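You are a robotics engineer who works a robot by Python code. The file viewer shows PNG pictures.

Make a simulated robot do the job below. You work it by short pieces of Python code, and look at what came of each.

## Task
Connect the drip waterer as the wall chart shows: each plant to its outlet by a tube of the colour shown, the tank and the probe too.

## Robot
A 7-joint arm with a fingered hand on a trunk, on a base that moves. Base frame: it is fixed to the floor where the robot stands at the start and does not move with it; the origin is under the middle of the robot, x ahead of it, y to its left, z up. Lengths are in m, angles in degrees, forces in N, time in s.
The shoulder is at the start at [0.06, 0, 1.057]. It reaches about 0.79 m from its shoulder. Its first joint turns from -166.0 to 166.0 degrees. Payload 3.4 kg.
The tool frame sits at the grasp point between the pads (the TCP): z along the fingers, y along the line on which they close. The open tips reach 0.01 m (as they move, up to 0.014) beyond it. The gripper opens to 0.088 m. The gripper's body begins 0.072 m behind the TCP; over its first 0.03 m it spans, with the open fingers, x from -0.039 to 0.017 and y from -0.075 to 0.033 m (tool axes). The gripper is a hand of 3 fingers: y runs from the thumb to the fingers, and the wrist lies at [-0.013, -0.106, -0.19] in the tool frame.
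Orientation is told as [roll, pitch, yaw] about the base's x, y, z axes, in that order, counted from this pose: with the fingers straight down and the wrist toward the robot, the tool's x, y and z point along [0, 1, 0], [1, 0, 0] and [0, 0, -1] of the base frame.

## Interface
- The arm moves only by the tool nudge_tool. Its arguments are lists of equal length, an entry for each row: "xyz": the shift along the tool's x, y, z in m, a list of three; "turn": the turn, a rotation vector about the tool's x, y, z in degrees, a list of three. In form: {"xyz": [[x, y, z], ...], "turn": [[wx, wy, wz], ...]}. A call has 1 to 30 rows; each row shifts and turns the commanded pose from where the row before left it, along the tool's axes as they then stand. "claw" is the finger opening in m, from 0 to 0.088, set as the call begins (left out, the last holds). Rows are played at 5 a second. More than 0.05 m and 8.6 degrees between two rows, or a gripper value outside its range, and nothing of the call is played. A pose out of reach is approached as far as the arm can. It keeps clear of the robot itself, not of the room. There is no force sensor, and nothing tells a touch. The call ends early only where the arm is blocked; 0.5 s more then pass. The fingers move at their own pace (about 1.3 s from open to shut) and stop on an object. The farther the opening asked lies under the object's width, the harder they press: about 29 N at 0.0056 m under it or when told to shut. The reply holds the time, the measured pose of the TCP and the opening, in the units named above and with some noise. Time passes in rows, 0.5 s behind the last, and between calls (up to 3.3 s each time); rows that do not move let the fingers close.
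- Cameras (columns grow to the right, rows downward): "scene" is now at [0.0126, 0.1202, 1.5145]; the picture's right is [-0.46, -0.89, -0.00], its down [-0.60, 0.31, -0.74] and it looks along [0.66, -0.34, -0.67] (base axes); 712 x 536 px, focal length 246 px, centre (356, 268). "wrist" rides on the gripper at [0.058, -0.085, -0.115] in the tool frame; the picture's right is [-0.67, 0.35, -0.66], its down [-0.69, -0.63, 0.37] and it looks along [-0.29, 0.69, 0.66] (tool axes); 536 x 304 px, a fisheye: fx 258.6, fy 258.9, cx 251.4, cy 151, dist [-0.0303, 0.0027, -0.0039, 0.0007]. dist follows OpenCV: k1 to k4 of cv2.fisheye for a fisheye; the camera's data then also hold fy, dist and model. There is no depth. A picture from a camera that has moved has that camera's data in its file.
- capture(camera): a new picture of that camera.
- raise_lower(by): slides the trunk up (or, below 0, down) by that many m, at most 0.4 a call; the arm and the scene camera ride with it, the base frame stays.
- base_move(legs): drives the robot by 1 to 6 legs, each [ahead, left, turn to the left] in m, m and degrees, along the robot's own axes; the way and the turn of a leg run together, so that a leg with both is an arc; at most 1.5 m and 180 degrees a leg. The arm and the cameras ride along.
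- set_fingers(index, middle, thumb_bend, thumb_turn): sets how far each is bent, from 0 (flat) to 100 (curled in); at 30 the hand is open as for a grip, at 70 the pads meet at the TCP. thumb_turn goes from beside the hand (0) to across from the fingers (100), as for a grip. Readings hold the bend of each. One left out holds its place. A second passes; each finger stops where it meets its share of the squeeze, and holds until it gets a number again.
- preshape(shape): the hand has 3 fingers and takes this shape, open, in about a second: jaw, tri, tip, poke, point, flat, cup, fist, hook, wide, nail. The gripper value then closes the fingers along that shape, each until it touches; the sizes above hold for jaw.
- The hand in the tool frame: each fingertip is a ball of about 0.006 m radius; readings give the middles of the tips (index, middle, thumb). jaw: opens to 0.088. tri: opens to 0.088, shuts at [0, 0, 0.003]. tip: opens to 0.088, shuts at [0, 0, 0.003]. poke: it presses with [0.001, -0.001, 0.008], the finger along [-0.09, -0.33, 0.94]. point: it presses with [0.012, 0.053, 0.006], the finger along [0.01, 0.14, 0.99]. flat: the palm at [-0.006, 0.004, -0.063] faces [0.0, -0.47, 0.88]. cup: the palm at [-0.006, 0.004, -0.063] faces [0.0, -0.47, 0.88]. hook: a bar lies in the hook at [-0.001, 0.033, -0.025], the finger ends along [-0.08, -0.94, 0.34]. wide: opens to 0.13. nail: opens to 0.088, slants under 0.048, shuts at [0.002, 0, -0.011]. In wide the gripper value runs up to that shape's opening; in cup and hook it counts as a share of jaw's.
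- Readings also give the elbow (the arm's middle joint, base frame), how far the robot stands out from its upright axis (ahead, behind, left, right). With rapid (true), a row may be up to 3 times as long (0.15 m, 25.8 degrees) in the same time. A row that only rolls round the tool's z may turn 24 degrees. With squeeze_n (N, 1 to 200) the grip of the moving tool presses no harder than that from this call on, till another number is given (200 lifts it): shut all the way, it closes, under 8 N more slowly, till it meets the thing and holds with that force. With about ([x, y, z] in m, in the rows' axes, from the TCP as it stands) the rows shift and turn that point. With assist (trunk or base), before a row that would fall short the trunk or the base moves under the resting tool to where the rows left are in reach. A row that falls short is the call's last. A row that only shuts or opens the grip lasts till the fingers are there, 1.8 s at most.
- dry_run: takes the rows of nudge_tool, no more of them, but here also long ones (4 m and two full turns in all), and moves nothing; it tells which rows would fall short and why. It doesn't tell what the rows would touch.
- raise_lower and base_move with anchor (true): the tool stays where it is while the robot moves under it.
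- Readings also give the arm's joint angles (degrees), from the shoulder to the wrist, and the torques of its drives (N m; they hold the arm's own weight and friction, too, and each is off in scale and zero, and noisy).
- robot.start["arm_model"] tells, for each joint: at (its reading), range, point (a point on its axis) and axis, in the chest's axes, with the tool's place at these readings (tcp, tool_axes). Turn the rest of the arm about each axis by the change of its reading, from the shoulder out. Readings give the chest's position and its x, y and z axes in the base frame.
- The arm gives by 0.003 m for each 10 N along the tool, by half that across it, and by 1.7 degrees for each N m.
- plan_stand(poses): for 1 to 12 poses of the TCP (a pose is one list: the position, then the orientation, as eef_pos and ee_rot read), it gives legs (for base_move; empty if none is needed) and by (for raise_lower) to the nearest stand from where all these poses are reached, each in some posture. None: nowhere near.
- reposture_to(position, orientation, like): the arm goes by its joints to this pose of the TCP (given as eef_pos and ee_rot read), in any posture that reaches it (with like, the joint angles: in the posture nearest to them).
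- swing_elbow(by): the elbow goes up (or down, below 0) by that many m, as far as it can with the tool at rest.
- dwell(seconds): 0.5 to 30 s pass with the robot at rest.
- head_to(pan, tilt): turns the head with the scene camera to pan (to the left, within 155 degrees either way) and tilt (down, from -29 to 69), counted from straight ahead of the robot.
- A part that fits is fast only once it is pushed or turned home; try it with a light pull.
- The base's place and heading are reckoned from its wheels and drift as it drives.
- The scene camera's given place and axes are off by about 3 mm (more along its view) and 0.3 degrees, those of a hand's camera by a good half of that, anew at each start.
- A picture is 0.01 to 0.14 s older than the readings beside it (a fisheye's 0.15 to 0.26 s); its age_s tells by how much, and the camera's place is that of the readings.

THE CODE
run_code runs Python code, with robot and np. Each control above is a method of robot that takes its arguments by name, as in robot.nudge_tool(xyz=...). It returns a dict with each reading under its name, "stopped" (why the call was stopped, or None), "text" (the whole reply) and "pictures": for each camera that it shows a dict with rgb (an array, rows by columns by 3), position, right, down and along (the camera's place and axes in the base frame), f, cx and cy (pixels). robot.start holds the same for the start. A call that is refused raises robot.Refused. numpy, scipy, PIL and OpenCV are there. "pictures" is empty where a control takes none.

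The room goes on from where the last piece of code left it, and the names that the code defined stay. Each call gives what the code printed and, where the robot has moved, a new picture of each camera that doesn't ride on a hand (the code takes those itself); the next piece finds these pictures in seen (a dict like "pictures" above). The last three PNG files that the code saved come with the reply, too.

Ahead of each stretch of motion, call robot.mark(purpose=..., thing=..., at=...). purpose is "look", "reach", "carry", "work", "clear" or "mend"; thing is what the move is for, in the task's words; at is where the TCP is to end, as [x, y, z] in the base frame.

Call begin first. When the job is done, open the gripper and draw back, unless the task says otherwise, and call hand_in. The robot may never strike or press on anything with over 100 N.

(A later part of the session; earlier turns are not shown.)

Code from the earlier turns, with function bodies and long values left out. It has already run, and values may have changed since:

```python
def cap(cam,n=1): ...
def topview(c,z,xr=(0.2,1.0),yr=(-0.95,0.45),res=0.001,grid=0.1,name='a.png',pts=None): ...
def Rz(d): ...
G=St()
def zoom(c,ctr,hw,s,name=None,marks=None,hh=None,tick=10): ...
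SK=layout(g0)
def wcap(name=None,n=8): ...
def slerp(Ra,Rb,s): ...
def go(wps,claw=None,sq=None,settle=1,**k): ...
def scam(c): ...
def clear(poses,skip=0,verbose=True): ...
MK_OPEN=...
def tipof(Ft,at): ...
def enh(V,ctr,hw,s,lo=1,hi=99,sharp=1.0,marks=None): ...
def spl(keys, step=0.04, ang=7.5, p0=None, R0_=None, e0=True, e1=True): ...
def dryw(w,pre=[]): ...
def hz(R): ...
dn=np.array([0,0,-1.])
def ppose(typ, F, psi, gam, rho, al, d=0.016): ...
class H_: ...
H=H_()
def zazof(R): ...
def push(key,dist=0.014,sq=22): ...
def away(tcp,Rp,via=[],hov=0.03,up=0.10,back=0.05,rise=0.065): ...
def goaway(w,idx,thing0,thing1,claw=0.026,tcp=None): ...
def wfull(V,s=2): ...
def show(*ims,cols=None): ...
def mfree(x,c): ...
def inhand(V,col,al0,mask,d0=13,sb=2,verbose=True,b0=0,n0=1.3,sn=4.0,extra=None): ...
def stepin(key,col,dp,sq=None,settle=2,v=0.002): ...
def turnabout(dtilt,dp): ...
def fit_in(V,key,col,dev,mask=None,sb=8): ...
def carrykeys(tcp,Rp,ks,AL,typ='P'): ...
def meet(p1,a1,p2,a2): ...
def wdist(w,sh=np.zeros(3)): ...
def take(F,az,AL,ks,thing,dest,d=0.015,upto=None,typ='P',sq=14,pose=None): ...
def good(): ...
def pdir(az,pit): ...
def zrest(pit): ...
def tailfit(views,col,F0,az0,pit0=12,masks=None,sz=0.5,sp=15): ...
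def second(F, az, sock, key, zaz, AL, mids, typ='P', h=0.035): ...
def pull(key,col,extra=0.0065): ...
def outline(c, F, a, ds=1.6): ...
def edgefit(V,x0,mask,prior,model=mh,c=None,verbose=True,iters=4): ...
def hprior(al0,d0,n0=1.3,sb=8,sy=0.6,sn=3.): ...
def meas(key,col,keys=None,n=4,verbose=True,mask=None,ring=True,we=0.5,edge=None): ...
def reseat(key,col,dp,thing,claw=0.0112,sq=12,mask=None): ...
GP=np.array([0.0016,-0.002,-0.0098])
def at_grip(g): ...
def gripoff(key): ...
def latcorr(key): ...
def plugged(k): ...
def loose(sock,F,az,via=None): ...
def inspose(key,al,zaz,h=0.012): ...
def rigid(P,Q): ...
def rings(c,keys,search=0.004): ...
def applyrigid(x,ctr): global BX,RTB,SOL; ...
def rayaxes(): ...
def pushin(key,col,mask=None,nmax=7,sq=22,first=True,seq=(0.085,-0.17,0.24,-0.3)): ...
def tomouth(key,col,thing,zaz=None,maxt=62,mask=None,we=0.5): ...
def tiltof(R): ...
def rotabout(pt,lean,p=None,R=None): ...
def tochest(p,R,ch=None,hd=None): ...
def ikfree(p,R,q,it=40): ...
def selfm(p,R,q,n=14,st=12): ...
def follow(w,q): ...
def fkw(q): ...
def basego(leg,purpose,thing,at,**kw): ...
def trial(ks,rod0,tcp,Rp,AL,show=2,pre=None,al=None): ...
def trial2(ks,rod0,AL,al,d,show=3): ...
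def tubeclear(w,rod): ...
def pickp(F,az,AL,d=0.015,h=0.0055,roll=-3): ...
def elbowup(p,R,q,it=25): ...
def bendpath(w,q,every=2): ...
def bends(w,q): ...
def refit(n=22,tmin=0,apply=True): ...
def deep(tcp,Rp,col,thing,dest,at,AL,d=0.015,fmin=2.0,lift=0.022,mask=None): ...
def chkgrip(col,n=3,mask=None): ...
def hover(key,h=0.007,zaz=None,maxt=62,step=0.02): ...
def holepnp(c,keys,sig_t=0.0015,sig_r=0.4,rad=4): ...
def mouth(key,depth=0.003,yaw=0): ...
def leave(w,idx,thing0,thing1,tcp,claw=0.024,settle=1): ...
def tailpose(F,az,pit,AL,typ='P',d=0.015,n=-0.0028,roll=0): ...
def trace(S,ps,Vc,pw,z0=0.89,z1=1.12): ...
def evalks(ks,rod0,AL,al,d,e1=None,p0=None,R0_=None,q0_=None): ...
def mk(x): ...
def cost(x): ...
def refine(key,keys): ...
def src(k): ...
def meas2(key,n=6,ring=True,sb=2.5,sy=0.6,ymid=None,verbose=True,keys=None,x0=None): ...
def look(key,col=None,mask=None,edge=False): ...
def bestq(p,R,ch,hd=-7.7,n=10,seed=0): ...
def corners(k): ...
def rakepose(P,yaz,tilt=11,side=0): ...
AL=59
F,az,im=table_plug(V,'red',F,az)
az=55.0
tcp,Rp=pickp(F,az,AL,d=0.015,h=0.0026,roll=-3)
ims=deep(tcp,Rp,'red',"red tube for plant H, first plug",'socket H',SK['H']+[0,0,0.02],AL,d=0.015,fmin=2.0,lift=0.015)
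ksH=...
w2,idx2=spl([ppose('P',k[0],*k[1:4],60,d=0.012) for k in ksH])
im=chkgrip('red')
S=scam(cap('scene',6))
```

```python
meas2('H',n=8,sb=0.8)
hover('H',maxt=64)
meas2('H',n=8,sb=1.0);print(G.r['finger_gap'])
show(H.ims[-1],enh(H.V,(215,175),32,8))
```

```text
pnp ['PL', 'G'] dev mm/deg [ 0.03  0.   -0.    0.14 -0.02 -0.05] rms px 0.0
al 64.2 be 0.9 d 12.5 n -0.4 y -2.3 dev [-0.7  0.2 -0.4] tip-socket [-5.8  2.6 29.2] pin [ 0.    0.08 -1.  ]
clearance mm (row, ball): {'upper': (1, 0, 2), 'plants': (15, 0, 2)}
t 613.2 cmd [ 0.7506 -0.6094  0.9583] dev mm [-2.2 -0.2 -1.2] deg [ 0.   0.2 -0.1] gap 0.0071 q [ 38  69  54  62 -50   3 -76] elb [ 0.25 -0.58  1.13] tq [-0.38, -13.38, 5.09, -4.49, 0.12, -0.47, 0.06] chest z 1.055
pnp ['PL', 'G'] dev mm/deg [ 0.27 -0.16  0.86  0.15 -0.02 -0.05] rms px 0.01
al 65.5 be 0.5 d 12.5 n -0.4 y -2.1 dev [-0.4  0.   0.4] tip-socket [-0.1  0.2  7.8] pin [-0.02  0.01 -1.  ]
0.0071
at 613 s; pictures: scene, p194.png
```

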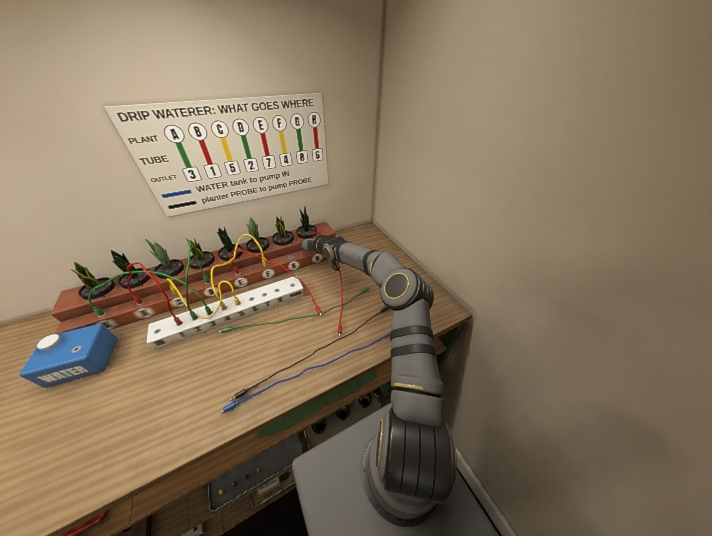

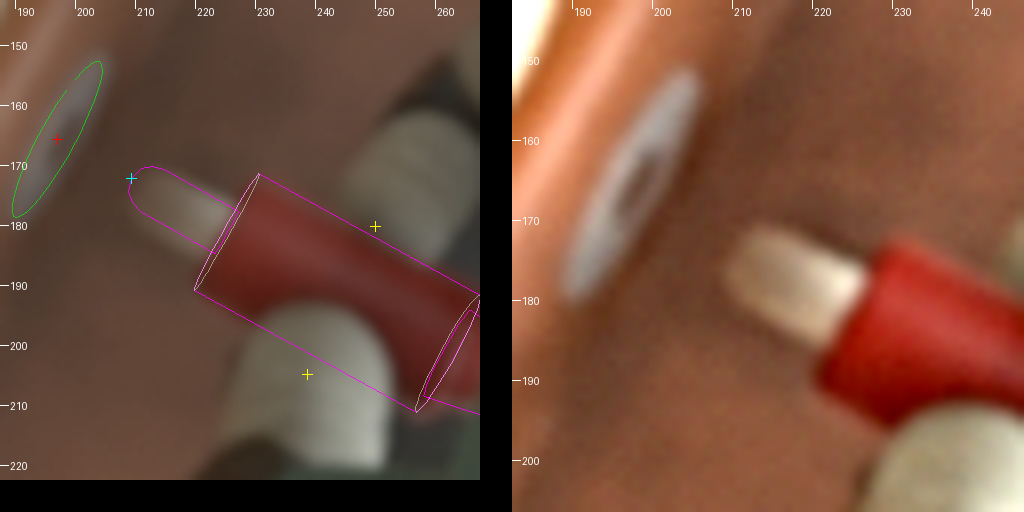

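```python
pt=G.p+G.R@tipof(H.Ft,H.at)
for yaw in (0,5,10):
    Q=Rz(yaw);p_=pt+Q@(G.p-pt)-[0,0,0.02];print(yaw,zazof(Q@G.R),wdist([(p_,Q@G.R)]));clear([(p_,Q@G.R)])
```

```text
0 -36.57267990014111 [0.5262]
clearance mm (row, ball): {'step': (2, 0, 3), 'upper': (1, 0, 2), 'plants': (19, 0, 7)}
5 -31.57267990014111 [0.5316]
clearance mm (row, ball): {'step': (2, 0, 3), 'upper': (4, 0, 2)}
10 -26.57267990014111 [0.5386]
clearance mm (row, ball): {'step': (2, 0, 3), 'upper': (6, 0, 2)}
at 613 s; pictures: none, as the robot has not moved
```

```python
robot.mark(purpose='work',thing="red plug into socket H",at=(G.p-[0,0,0.018]).tolist())
H.e[0]=0.0;H.e[1]=-0.0004
H.ims=[]
mouth('H',0.004,yaw=6)
look('H')
show(*H.ims)
```

```text
t 614.9 cmd [ 0.7511 -0.6079  0.9465] dev mm [-1.5 -0.7  0.3] deg [-0.1  0.3 -0.3] gap 0.0072 q [ 43  82  74  58 -56  13 -94] elb [ 0.25 -0.61  1.08] tq [1.36, -11.44, 4.64, -2.02, -0.03, -0.25, 0.08] chest z 1.055
F [ 4.4 -1.2  0.7]
t 614.9 F [ 4.4 -1.2  0.7] al 59 d 11.7 n -0.2 gap 0.0072 pin [ 0.08 -0.04] grip [ 1.  -1.2 18.4] depth 3.3
at 615 s; pictures: scene, p195.png
```

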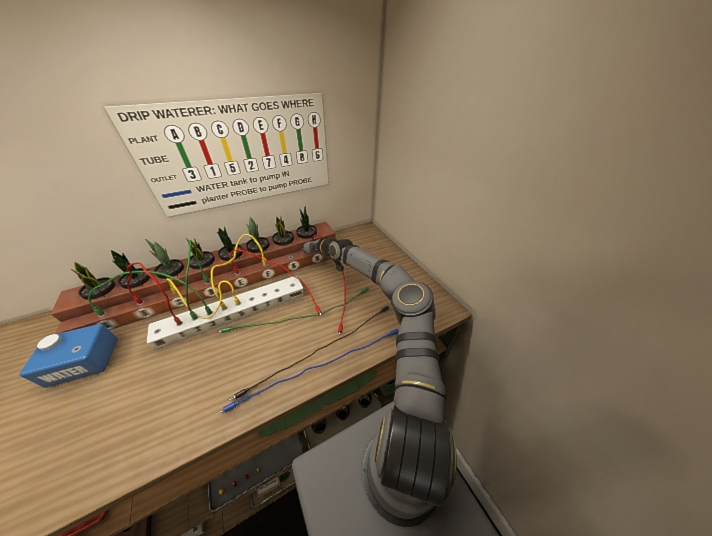

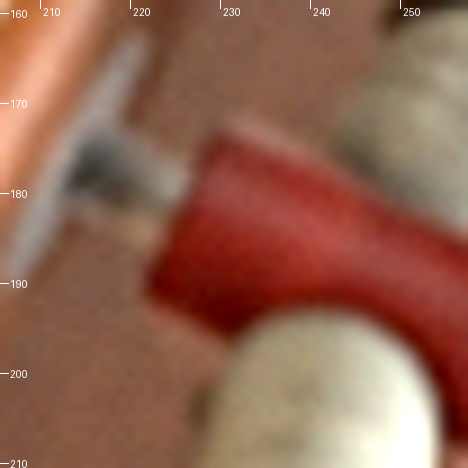

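```python
H.r0=G.r;H.ims=[]
go([(G.p+[0.0005,0,-0.0045],None,0.002)],settle=1,quiet=True);look('H');print(G.r['joint angles'])
show(*H.ims)
```

```text
t 616.0 F [-4.4  0.2  5.4] al 57 d 10.4 n -0.7 gap 0.0072 pin [ 0.11 -0.06] grip [ 1.8 -0.4 15.2] depth 4.4
[43.0, 82.6, 74.2, 57.8, -56.0, 12.8, -94.7]
at 616 s; pictures: scene, p196.png
```

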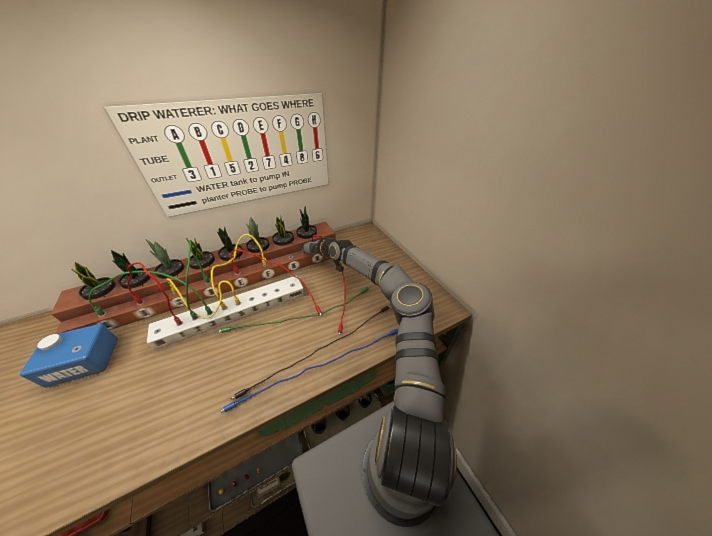

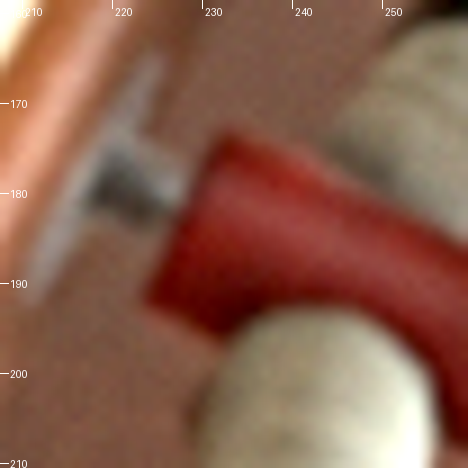

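```python
ry,lt=rayaxes();pm=np.array(G.r['eef_pos']);print(ry,lt)
pt=np.r_[SK['H'][:2],SK['H'][2]-0.004]+(G.p-pm)
p1,R1=rotabout(pt,-ry*0.08+lt*0.05);print(p1-G.p,tiltof(R1));clear([(p1,R1)])
H.ims=[];dz=np.array([0,0,0.001])
go([(p1-dz,R1,0.002),(p1-3*dz,R1,0.002)],settle=1,quiet=True,ang=3);look('H');print(G.r['joint angles'])
show(*H.ims[-3:])
```

```text
[0.9966 0.0819] [-0.0819  0.9966]
[ 0.0013 -0.0007 -0.0011] 58.60714441981399
clearance mm (row, ball): {'step': (6, 0, 3), 'upper': (2, 0, 2), 'plants': (19, 0, 7)}
t 617.0 F [-2.5 -0.1  7.7] al 59 d 10.1 n -0.3 gap 0.0072 pin [-0.03 -0.02] grip [ 3.  -1.3 14.9] depth 6.3
[40.4, 83.8, 77.2, 51.6, -53.4, 21.1, -96.6]
at 617 s; pictures: scene, p197.png
```

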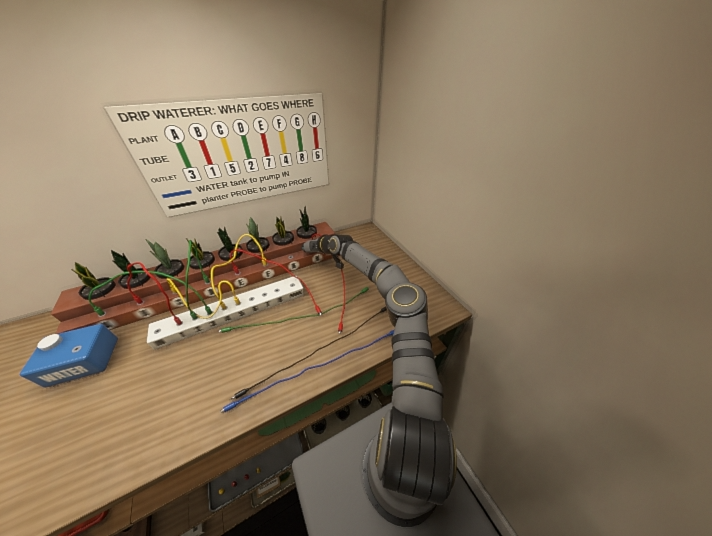

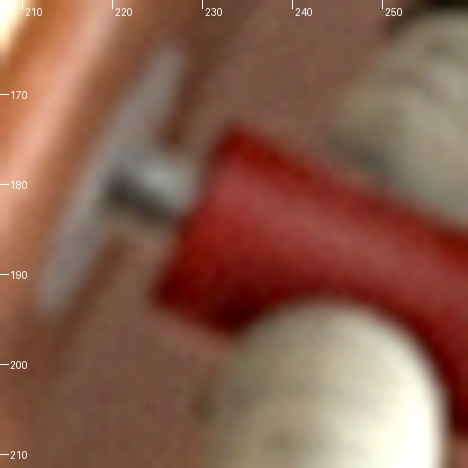

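```python
def rockpush(key,a=0.0,b=0.0,dz=0.0036):
    ry,lt=rayaxes();pm=np.array(G.r['eef_pos']);pt=np.r_[SK[key][:2],SK[key][2]-0.005]+(G.p-pm)
    p1,R1=rotabout(pt,ry*a+lt*b);gp0=G.p+G.R@GP;gp1=p1+R1@GP;p1=p1+[0,0,gp0[2]-gp1[2]];d=np.array([0,0,dz])
    go([(G.p-d,G.R,0.002),(p1-d,R1,0.002)],settle=1,quiet=True,ang=3.2);look(key)
H.ims=[];rockpush('H',0.06,0.0,0.004)
show(*H.ims[-3:])
```

```text
t 618.3 F [-3.4 -1.4  7. ] al 56 d 9.5 n -1.8 gap 0.0076 pin [ 0.09 -0.03] grip [ 0.9 -1.7  9.1] depth 10.1
at 618 s; pictures: scene, p198.png
```

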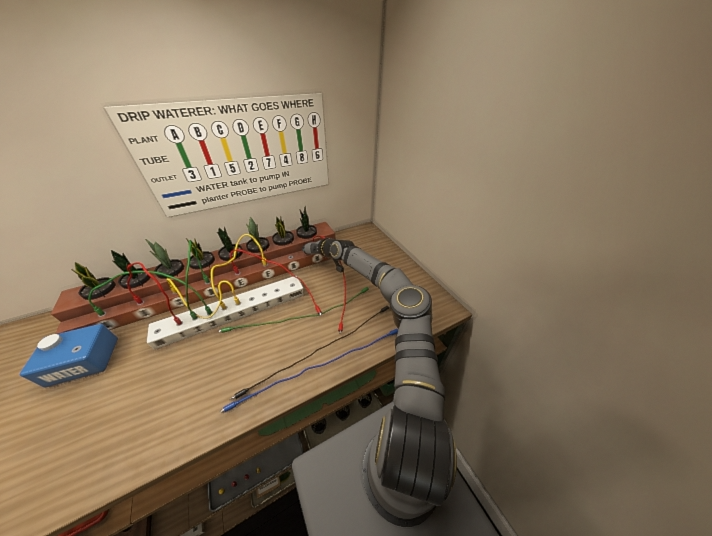

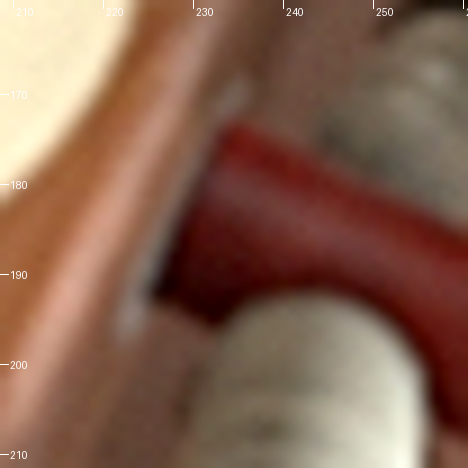

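```python
H.ims=[]
go([(G.p-[0,0,0.0018],None,0.002)],settle=0,quiet=True);look('H')
pull('H','red',extra=0.0078)
print(G.r['finger_gap'],(np.array(G.r['eef_pos'])-G.p)*1e3)
S=scam(cap('scene',8))
show(*H.ims[-3:]);topview(S,0.885,xr=(0.22,0.85),yr=(-0.85,-0.1),res=0.0006,name='a.png')
```

```text
t 618.8 F [-3.8 -1.1  9. ] al 54 d 9.4 n -1.5 gap 0.0076 pin [ 0.12 -0.04] grip [ 0.8 -1.7  9. ] depth 10.8
pull F [  2.1  -2.9 -10.5]
0.0067 [-0.9409 -1.2478 -2.944 ]
at 620 s; pictures: scene, p199.png, a.png
```

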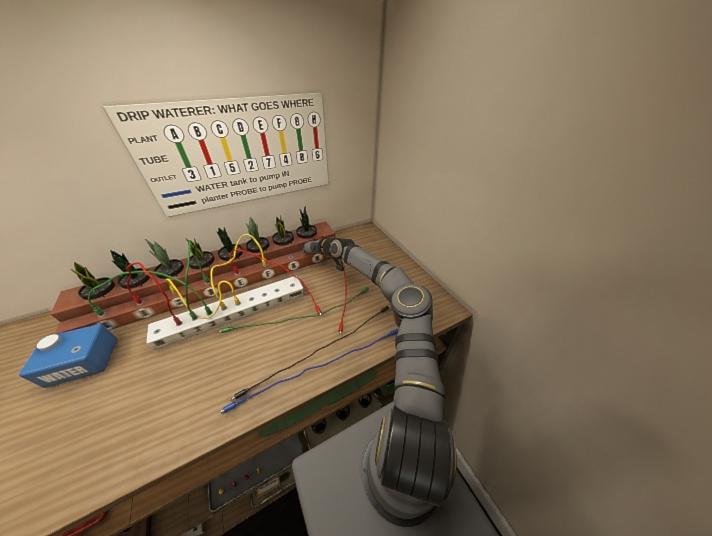

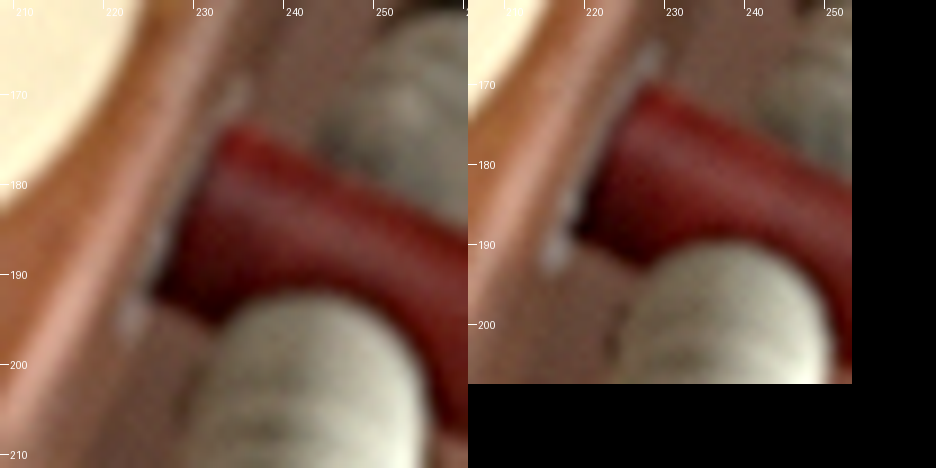

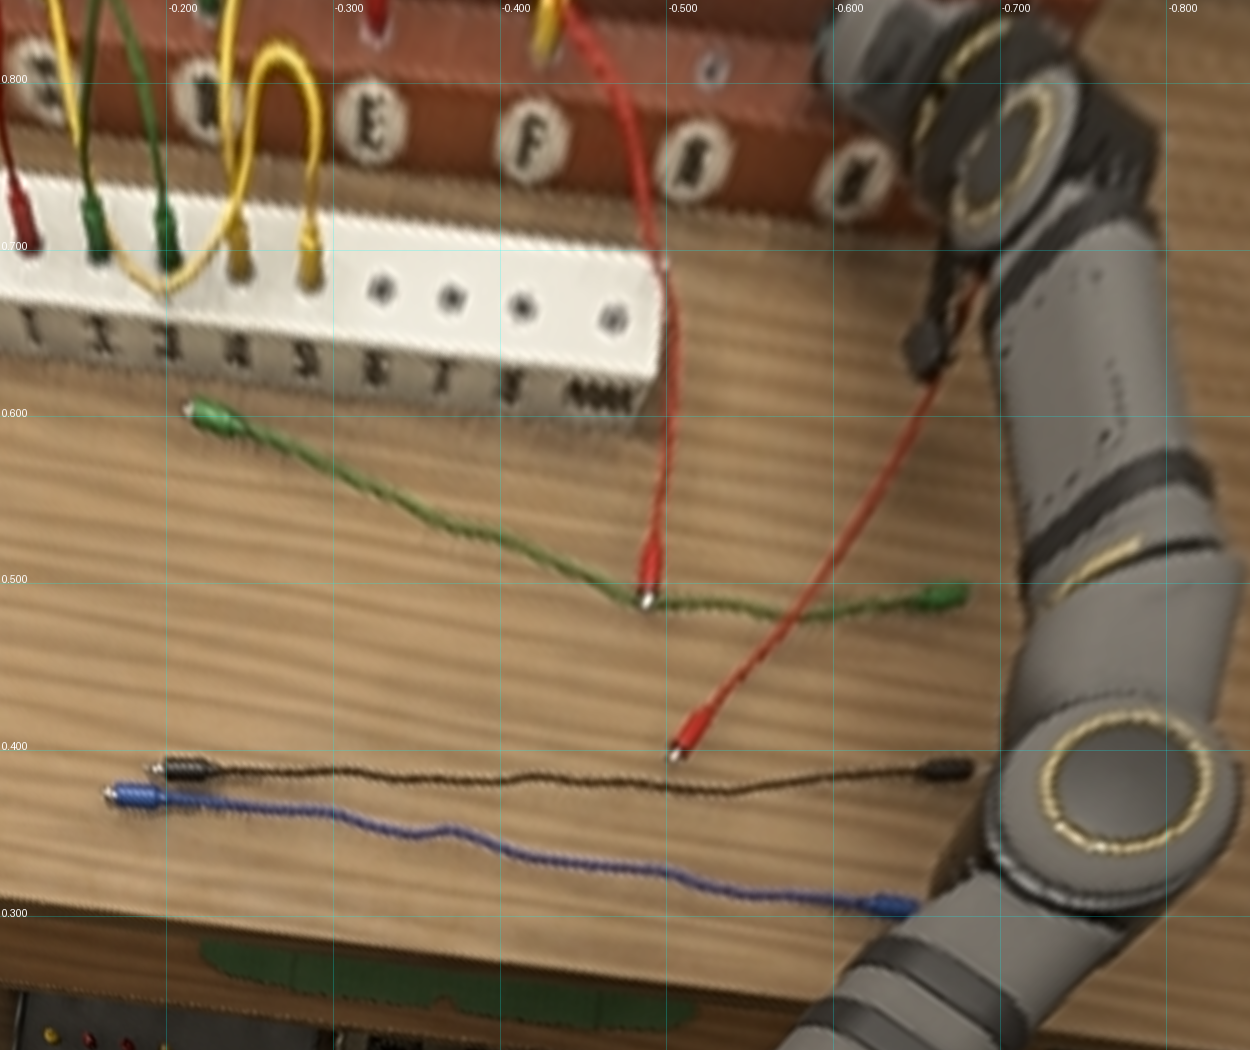

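```python
plugged('H')
F,az,pit,ims=tailfit([S],'red',(0.403,-0.51),145,pit0=8,sp=5);print(F,az,pit)
AL=60
tcp,Rp=pickp(F,az,AL,d=0.0145,h=0.0026,roll=-3)
b=hz(G.R)
w,idx=spl([(G.p-b*0.02+[0,0,.016],None,2),(G.p-b*0.06+[0,0,.06],slerp(G.R,Rp,0.08)),(np.array([0.58,-0.535,1.03]),slerp(G.R,Rp,0.42)),(np.array([0.46,-0.52,0.975]),slerp(G.R,Rp,0.85)),(tcp+[0,0,0.042],Rp,1.2)])
print(len(w),idx,wdist(w).round(2));clear(w);Qw=follow(w,G.r['joint angles']);print(Qw.round(0)[::2]);dryw(w+[(tcp,Rp)])
rodH=loose('H',F,az,via=[np.array([0.5,-0.575,0.895]),np.array([0.62,-0.62,0.96]),np.array([0.71,-0.615,1.01])])
ks6=[((0.44,-0.49,0.95),150,15,0),((0.53,-0.42,1.04),165,45,0),((0.625,-0.345,1.07),188,72,0),((0.645,-0.328,1.01),200,86,0),(SK['6']+[0,0,0.036],200,90,0)]
w2,M,wd,Q,rod2=evalks(ks6,rodH,AL,AL+1,0.0145,e1=(SK['H'],dn),p0=tcp,R0_=Rp,q0_=Qw[-1])
print(M.round(0).T,wd.round(2));print(Q.round(0)[::3]);print(rod2.X[::3].round(3));clear(w2)
show(*ims)
```

```text
fit [ 398.6  -506.16  888.04  141.8     7.62] rms 0.7
[ 0.3986 -0.5062  0.888 ] 141.79626192013774 7.61550512817922
16 [2, 4, 8, 14, 16] [0.53 0.51 0.5  0.49 0.48 0.47 0.47 0.46 0.46 0.46 0.46 0.46 0.46 0.45 0.44 0.44]
clearance mm (row, ball): {'step': (12, 0, 3), 'upper': (9, 0, 2), 'plugH': (-6, 0, 1)}
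[[ 44.  82.  75.  59. -54.  14. -94.]
 [ 50.  66.  70.  74. -51.  15. -79.]
 [ 57.  57.  74.  82. -43.  27. -70.]
 [ 62.  52.  79.  86. -34.  41. -64.]
 [ 66.  52.  82.  87. -27.  52. -59.]
 [ 68.  54.  80.  87. -22.  62. -55.]
 [ 69.  57.  78.  89. -18.  69. -52.]
 [ 72.  61.  73.  95. -17.  70. -51.]]
17 rows (every 1): every row is in reach

[[-1. -3. -3. -2. -1. -0. -0. -1. -1. -3. -4. -6. -7. -7. -6. -5. -4.]
 [-3. -2. -3. -4. -4. -2.  0.  2.  4.  5.  6.  6.  4.  2.  0.  0.  0.]
 [ 2.  5.  5.  4.  1.  0.  0.  1.  3.  5.  7. 10. 12. 12. 10.  9.  8.]] [0.44 0.44 0.44 0.45 0.45 0.45 0.46 0.47 0.48 0.49 0.5  0.51 0.51 0.51 0.5  0.49 0.48]
[[  71.   65.   70.   96.  -19.   66.  -54.]
 [  66.   58.   80.   92.  -22.   65.  -59.]
 [  58.   53.   86.   88.  -27.   59.  -64.]
 [  46.   57.   87.   78.  -33.   55.  -77.]
 [  37.   67.   91.   70.  -36.   52.  -98.]
 [  41.   85.   92.   78.  -40.   41. -122.]]
[[ 0.639 -0.328  0.957]
 [ 0.644 -0.337  1.024]
 [ 0.657 -0.37   1.067]
 [ 0.675 -0.419  1.091]
 [ 0.695 -0.472  1.095]
 [ 0.713 -0.524  1.079]
 [ 0.727 -0.568  1.046]
 [ 0.737 -0.597  0.998]
 [ 0.739 -0.604  0.931]]
clearance mm (row, ball): {'table': (9, 0, 3), 'plug5': (16, 16, 2)}
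at 620 s; pictures: scene, p200.png
```

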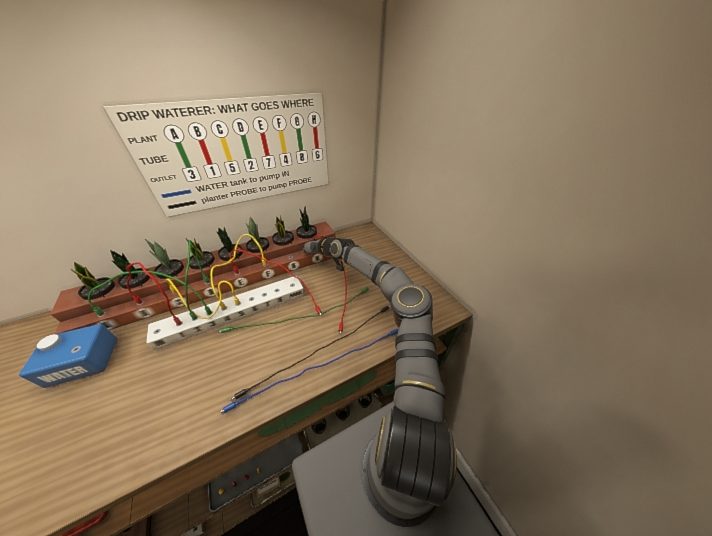

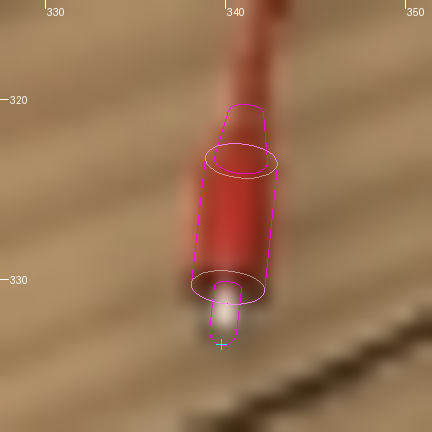

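```python
leave(w,idx,'red plug in socket H',"plant H's red tube, free plug",tcp,claw=0.024)
V=wcap();S=scam(cap('scene',6))
F,az,pit,ims=tailfit([V],'red',F,az,pit0=6,masks=[MK_OPEN],sp=6);print(F,az,pit)
show(wfull(H.Vrel,1),wfull(V,1),ims[0],cols=3);show(zoom(S,(320,280),80,6,hh=65))
```

```text
t 625.8 cmd [ 0.4069 -0.5121  0.9163] dev mm [-2.4 -0.4  1.1] deg [0.1 0.1 0.1] gap 0.0238 q [ 72  62  70  95 -15  70 -52] elb [ 0.13 -0.65  1.17] tq [-0.14, -8.55, 5.76, -2.95, 0.76, 0.08, 0.03] chest z 1.0559
fit [ 402.01 -506.16  887.99  135.91    9.27] rms 0.57
[ 0.402  -0.5062  0.888 ] 135.91400864716968 9.273224061015645
at 626 s; pictures: scene, p201.png, p202.png
```

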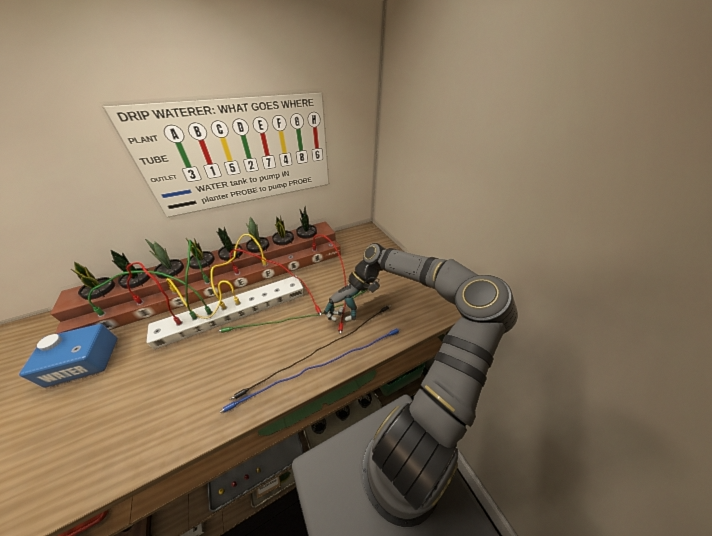

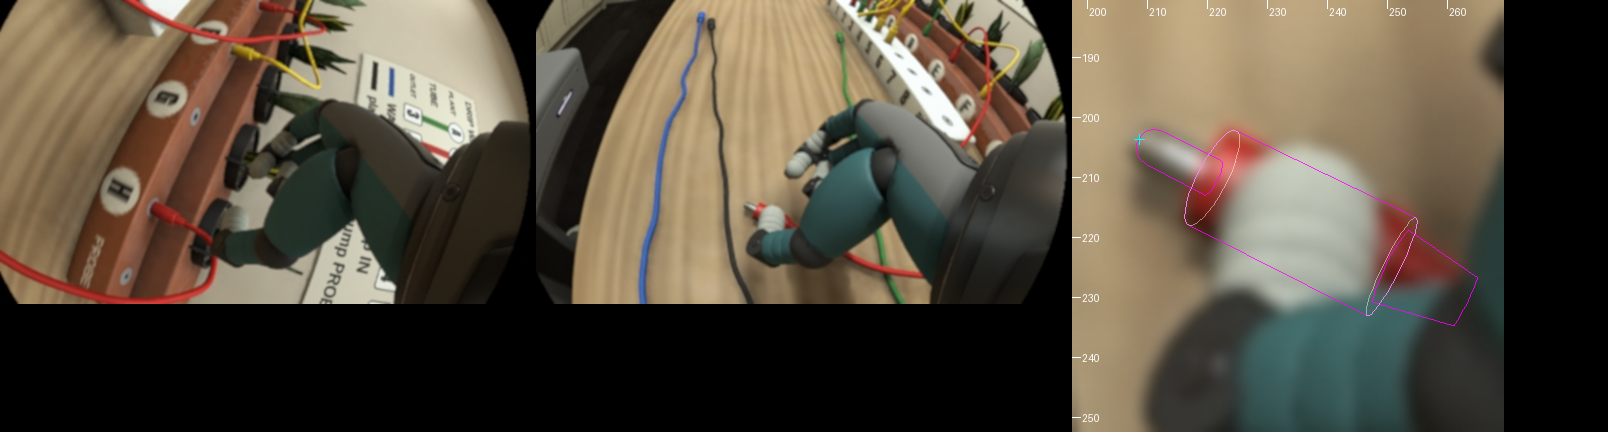

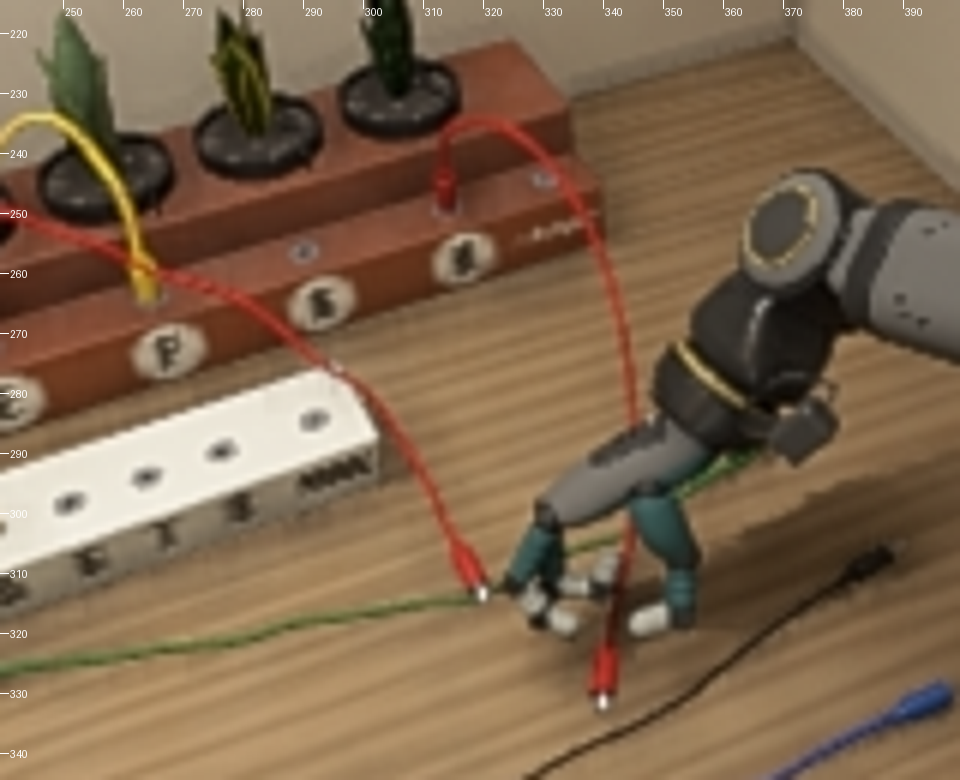

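```python
az=138.5;AL=65
tcp,Rp=pickp(F,az,AL,d=0.0162,h=0.003,roll=-3)
ims=deep(tcp,Rp,'red',"plant H's red tube, free plug",'outlet 6',SK['6']+[0,0,0.02],60,d=0.015,fmin=2.0,lift=0.015)
print(G.r['finger_gap'],G.r['fingertips'],H.al,H.d,H.n)
show(*ims)
```

```text
F [ 0.7 -0.2  6.4] dev [-3.1 -0.1  2.1]
t 628.8 gap 0.0105 tips [[0.0026, 0.0086, -0.0123], [-0.007, -0.0028, -0.0432], [0.0013, -0.0133, -0.0124]] bend [74.0, 96.0, 50.0, 100.0] dev [-4.   0.   1.2] tq [0.15, -8.85, 5.03, -2.71, 0.05, 0.04, 0.01]
t 630.0 cmd [ 0.4119 -0.5143  0.8894] dev mm [-2.7 -0.4  0.8] deg [ 0.1  0.1 -0. ] gap 0.0085 q [ 74  62  69 100 -18  61 -53] elb [ 0.12 -0.65  1.17] tq [0.23, -9.12, 6.34, -2.95, 0.74, 0.04, 0.06] chest z 1.0559
fit [  2.82  -1.93 -12.11  60.88  -2.27  14.91] rms 0.93
n -1.3 pin tip [24.6 -2.9  0. ]
0.0085 [[0.0036, 0.0086, -0.0105], [-0.0074, -0.0028, -0.0472], [0.0013, -0.0133, -0.0124]] 60.880335830061625 14.907876815842316 -1.2727123951183819
at 630 s; pictures: scene, p203.png
```

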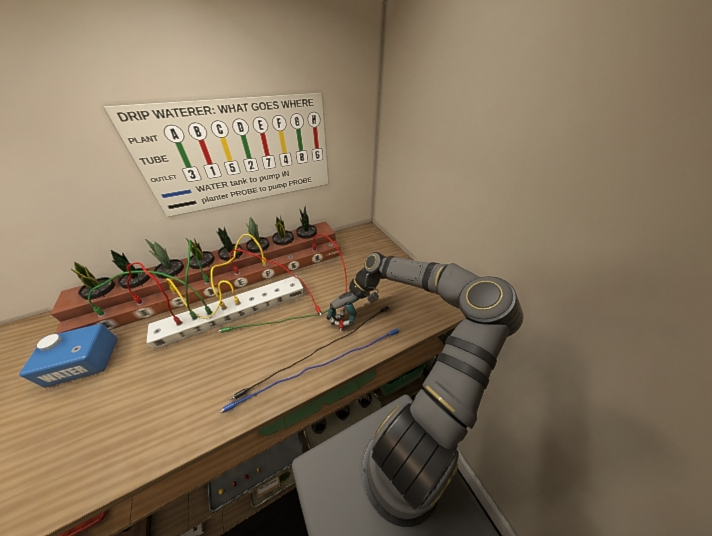

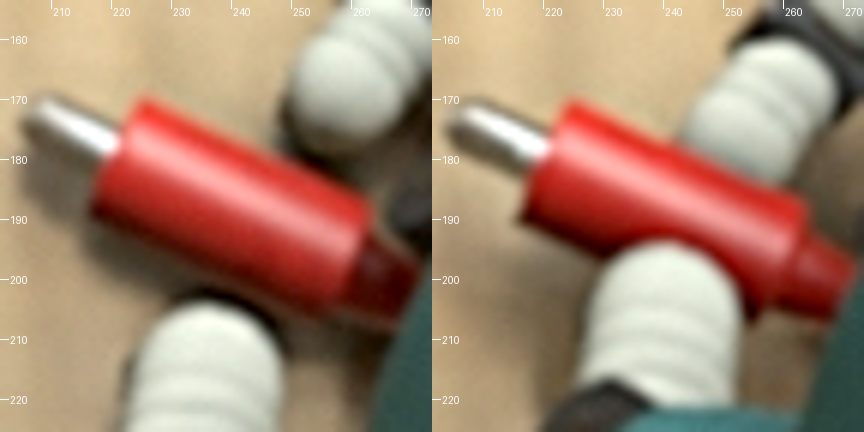

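```python
ks6=[((0.435,-0.49,0.955),146,14,0),((0.52,-0.425,1.05),163,44,0),((0.62,-0.348,1.08),188,72,0),((0.645,-0.33,1.015),200,86,0),(SK['6']+[0,0,0.036],200,90,0)]
w2,idx2=spl([ppose('P',k[0],*k[1:4],61,d=0.015) for k in ks6]);dryw(w2);clear(w2)
r=go(w2,claw=0.0,sq=22,ang=8.5)
im=chkgrip('red');print(G.r['fingertips'])
H.devp=None;H.ims=[];H.x=np.array([2.6,-2.2,-11.8,H.al,0,H.d,0.15])
meas2('6',n=8,sb=1.5)
show(H.ims[-1],im);show(wfull(H.V))
```

```text
17 rows (every 1): every row is in reach

clearance mm (row, ball): {'plug5': (16, 16, 2)}
t 634.2 cmd [ 0.6476 -0.3226  0.969 ] dev mm [-2.3 -0.9 -1.7] deg [-0.2  0.2 -0. ] gap 0.0068 q [  43   88   90   82  -40   37 -126] elb [ 0.25 -0.6   1.07] tq [-0.53, -10.56, 7.49, -0.58, 0.48, -0.3, 0.03] chest z 1.0572
al 71.0 be 1.0 d 15.5 n 0.5 gap 0.0068
[[0.0035, 0.0084, -0.0113], [-0.0072, -0.0023, -0.0488], [0.0028, -0.0118, -0.0122]]
pnp ['6', '7', '8'] dev mm/deg [-0.23  0.89  0.11  0.    0.03 -0.03] rms px 0.12
al 66.7 be 0.2 d 15.8 n 0.1 y -1.7 dev [-1.4  0.4  0.1] tip-socket [-5.1 -0.5 25.4] pin [-0.09 -0.03 -1.  ]
at 634 s; pictures: scene, p204.png, p205.png
```

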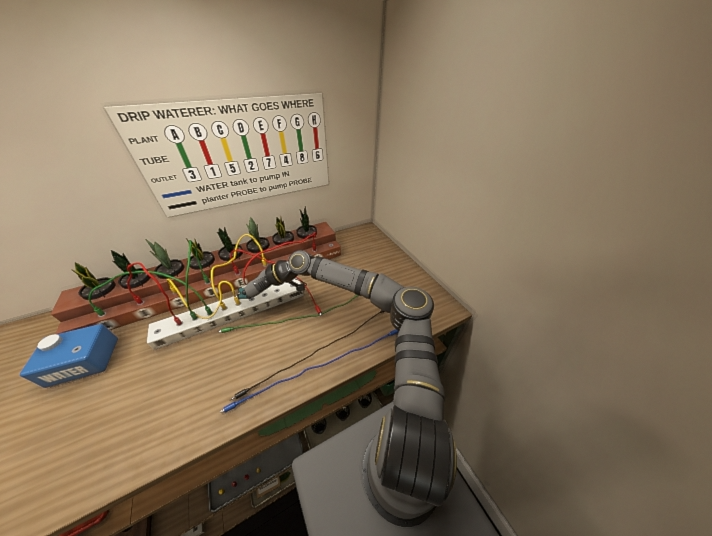

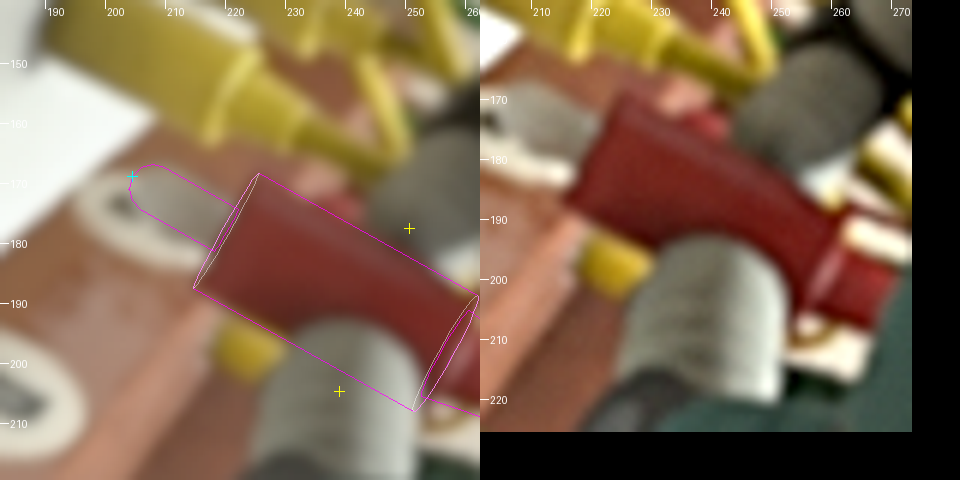

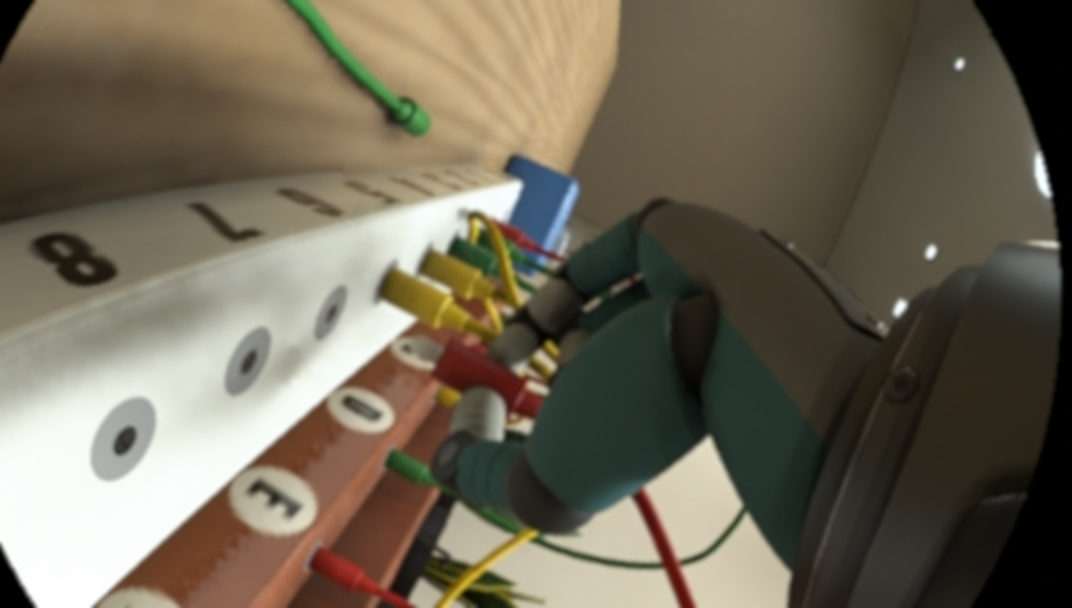

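```python
hover('6',maxt=65)
meas2('6',n=8,sb=1.5);print(G.r['finger_gap'])
show(H.ims[-1],enh(H.V,(212,172),32,8))
```

```text
clearance mm (row, ball): {'plug5': (4, 0, 2)}
t 635.4 cmd [ 0.6512 -0.3226  0.9514] dev mm [-2.9 -0.3 -1.3] deg [-0.1  0.2 -0.2] gap 0.0068 q [  44   93   91   83  -41   34 -132] elb [ 0.24 -0.61  1.04] tq [0.43, -10.0, 7.41, 0.56, 0.37, -0.37, 0.03] chest z 1.0572
pnp ['6', '7', '8'] dev mm/deg [ 0.24 -0.67  1.01 -0.33  0.03 -1.12] rms px 0.44
al 62.4 be 2.4 d 15.5 n -0.1 y -1.8 dev [-1.1 -0.2  1.1] tip-socket [1.4 0.8 8.4] pin [ 0.03  0.05 -1.  ]
0.0068
at 635 s; pictures: scene, p206.png
```

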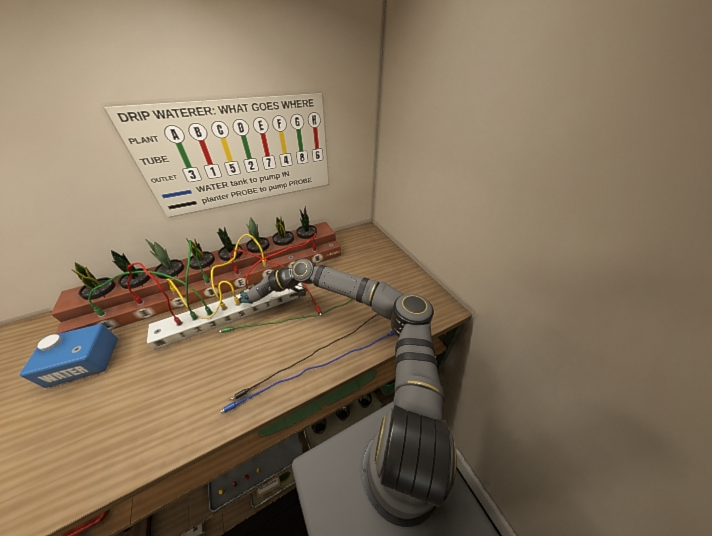

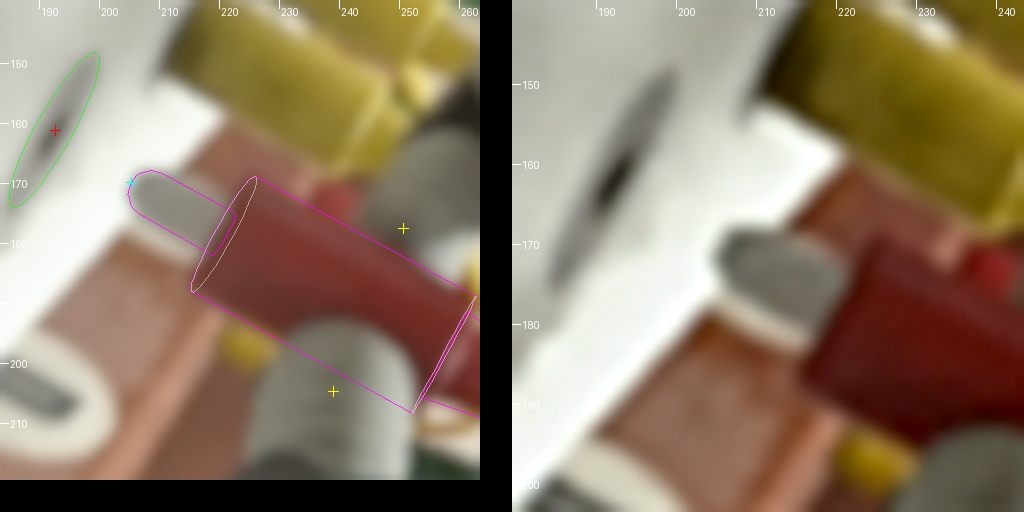

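```python
robot.mark(purpose='work',thing="red plug into outlet 6",at=(G.p-[0,0,0.018]).tolist())
H.e[0]=0.0005;H.e[1]=0.0005
H.ims=[]
mouth('6',0.004)
look('6')
show(*H.ims)
```

```text
t 636.8 cmd [ 0.6507 -0.3231  0.939 ] dev mm [-2.2  0.4 -0.2] deg [-0.1  0.2 -0.2] gap 0.0067 q [  44   94   90   83  -41   34 -133] elb [ 0.25 -0.61  1.04] tq [0.94, -9.34, 5.93, -0.59, -0.03, -0.1, 0.03] chest z 1.0572
F [-0.6  1.3  3.1]
t 636.8 F [-0.6  1.3  3.1] al 52 d 14.0 n -1.1 gap 0.0067 pin [0.2  0.11] grip [ 0.7 -0.2 20.1] depth 2.0
at 637 s; pictures: scene, p207.png
```

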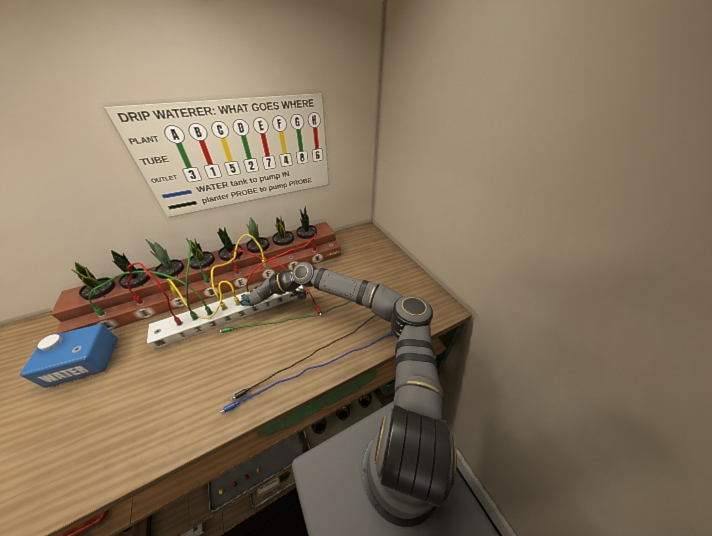

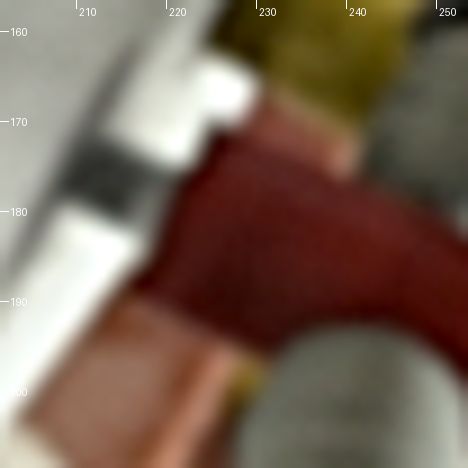

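```python
H.ims=[]
ry,lt=rayaxes();pm=np.array(G.r['eef_pos']);pt=np.r_[SK['6'][:2],SK['6'][2]-0.003]+(G.p-pm)
p1,R1=rotabout(pt,-ry*0.07+lt*0.07);p1=p1+[0.0014,0.0003,0];print(p1-G.p,tiltof(R1));clear([(p1-[0,0,0.008],R1)])
go([(p1,R1,0.002),(p1-[0,0,0.004],R1,0.002)],settle=1,quiet=True,ang=3.2);look('6')
show(*H.ims)
```

```text
[ 0.0033  0.0006 -0.0011] 59.41987560540064
clearance mm (row, ball): {'pump': (3, 0, 3), 'plug5': (2, 0, 2)}
t 638.1 F [-2.2  1.   8.8] al 51 d 12.5 n -1.4 gap 0.0067 pin [0.11 0.12] grip [ 4.1  0.5 18.2] depth 2.3
at 638 s; pictures: scene, p208.png
```

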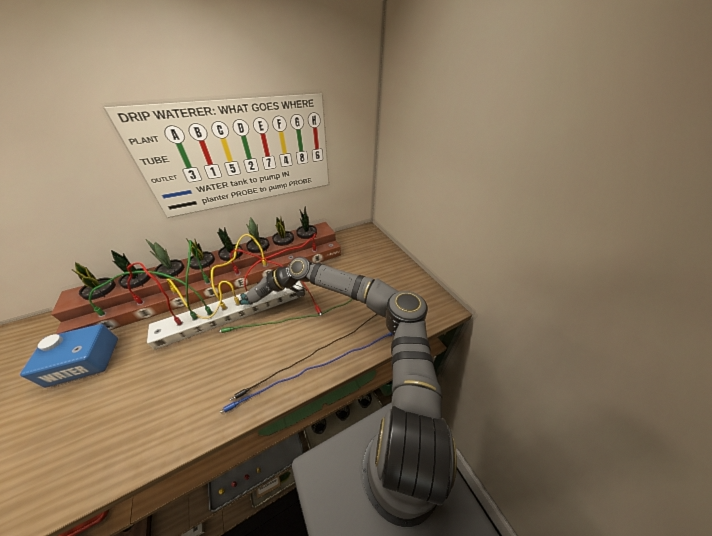

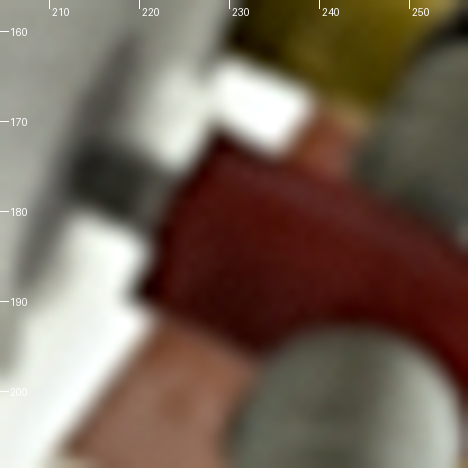

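```python
H.ims=[];rockpush('6',0.05,0.0,0.004)
show(*H.ims[-3:])
```

```text
t 639.3 F [-2.4  1.5 12.3] al 56 d 12.1 n -0.5 gap 0.0067 pin [0.08 0.08] grip [ 3.4 -0.  16.7] depth 4.4
at 639 s; pictures: scene, p209.png
```

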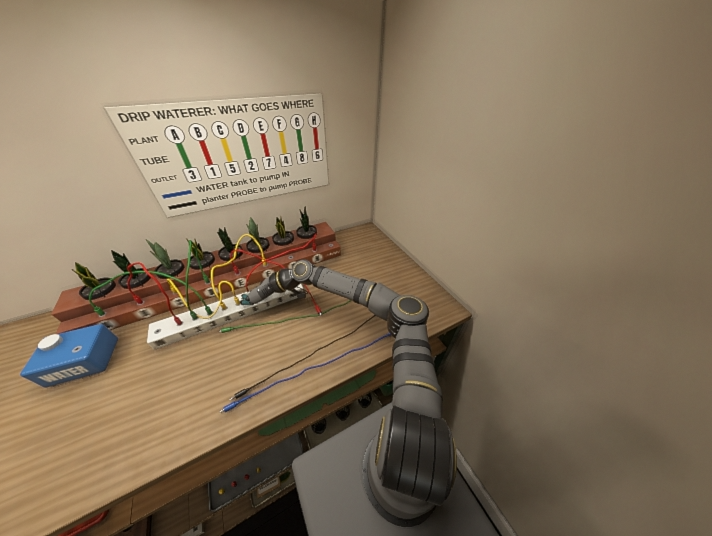

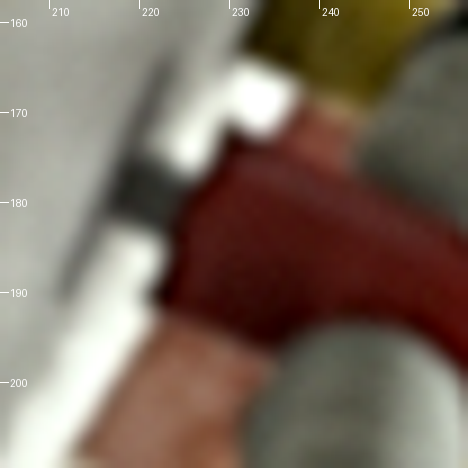

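```python
H.ims=[];rockpush('6',-0.07,0.0,0.0036)
show(*H.ims[-3:])
```

```text
t 640.8 F [-5.2  0.3 11. ] al 60 d 13.6 n -2.5 gap 0.0074 pin [-0.02 -0.02] grip [ 3.8 -0.4 14. ] depth 10.1
at 641 s; pictures: scene, p210.png
```

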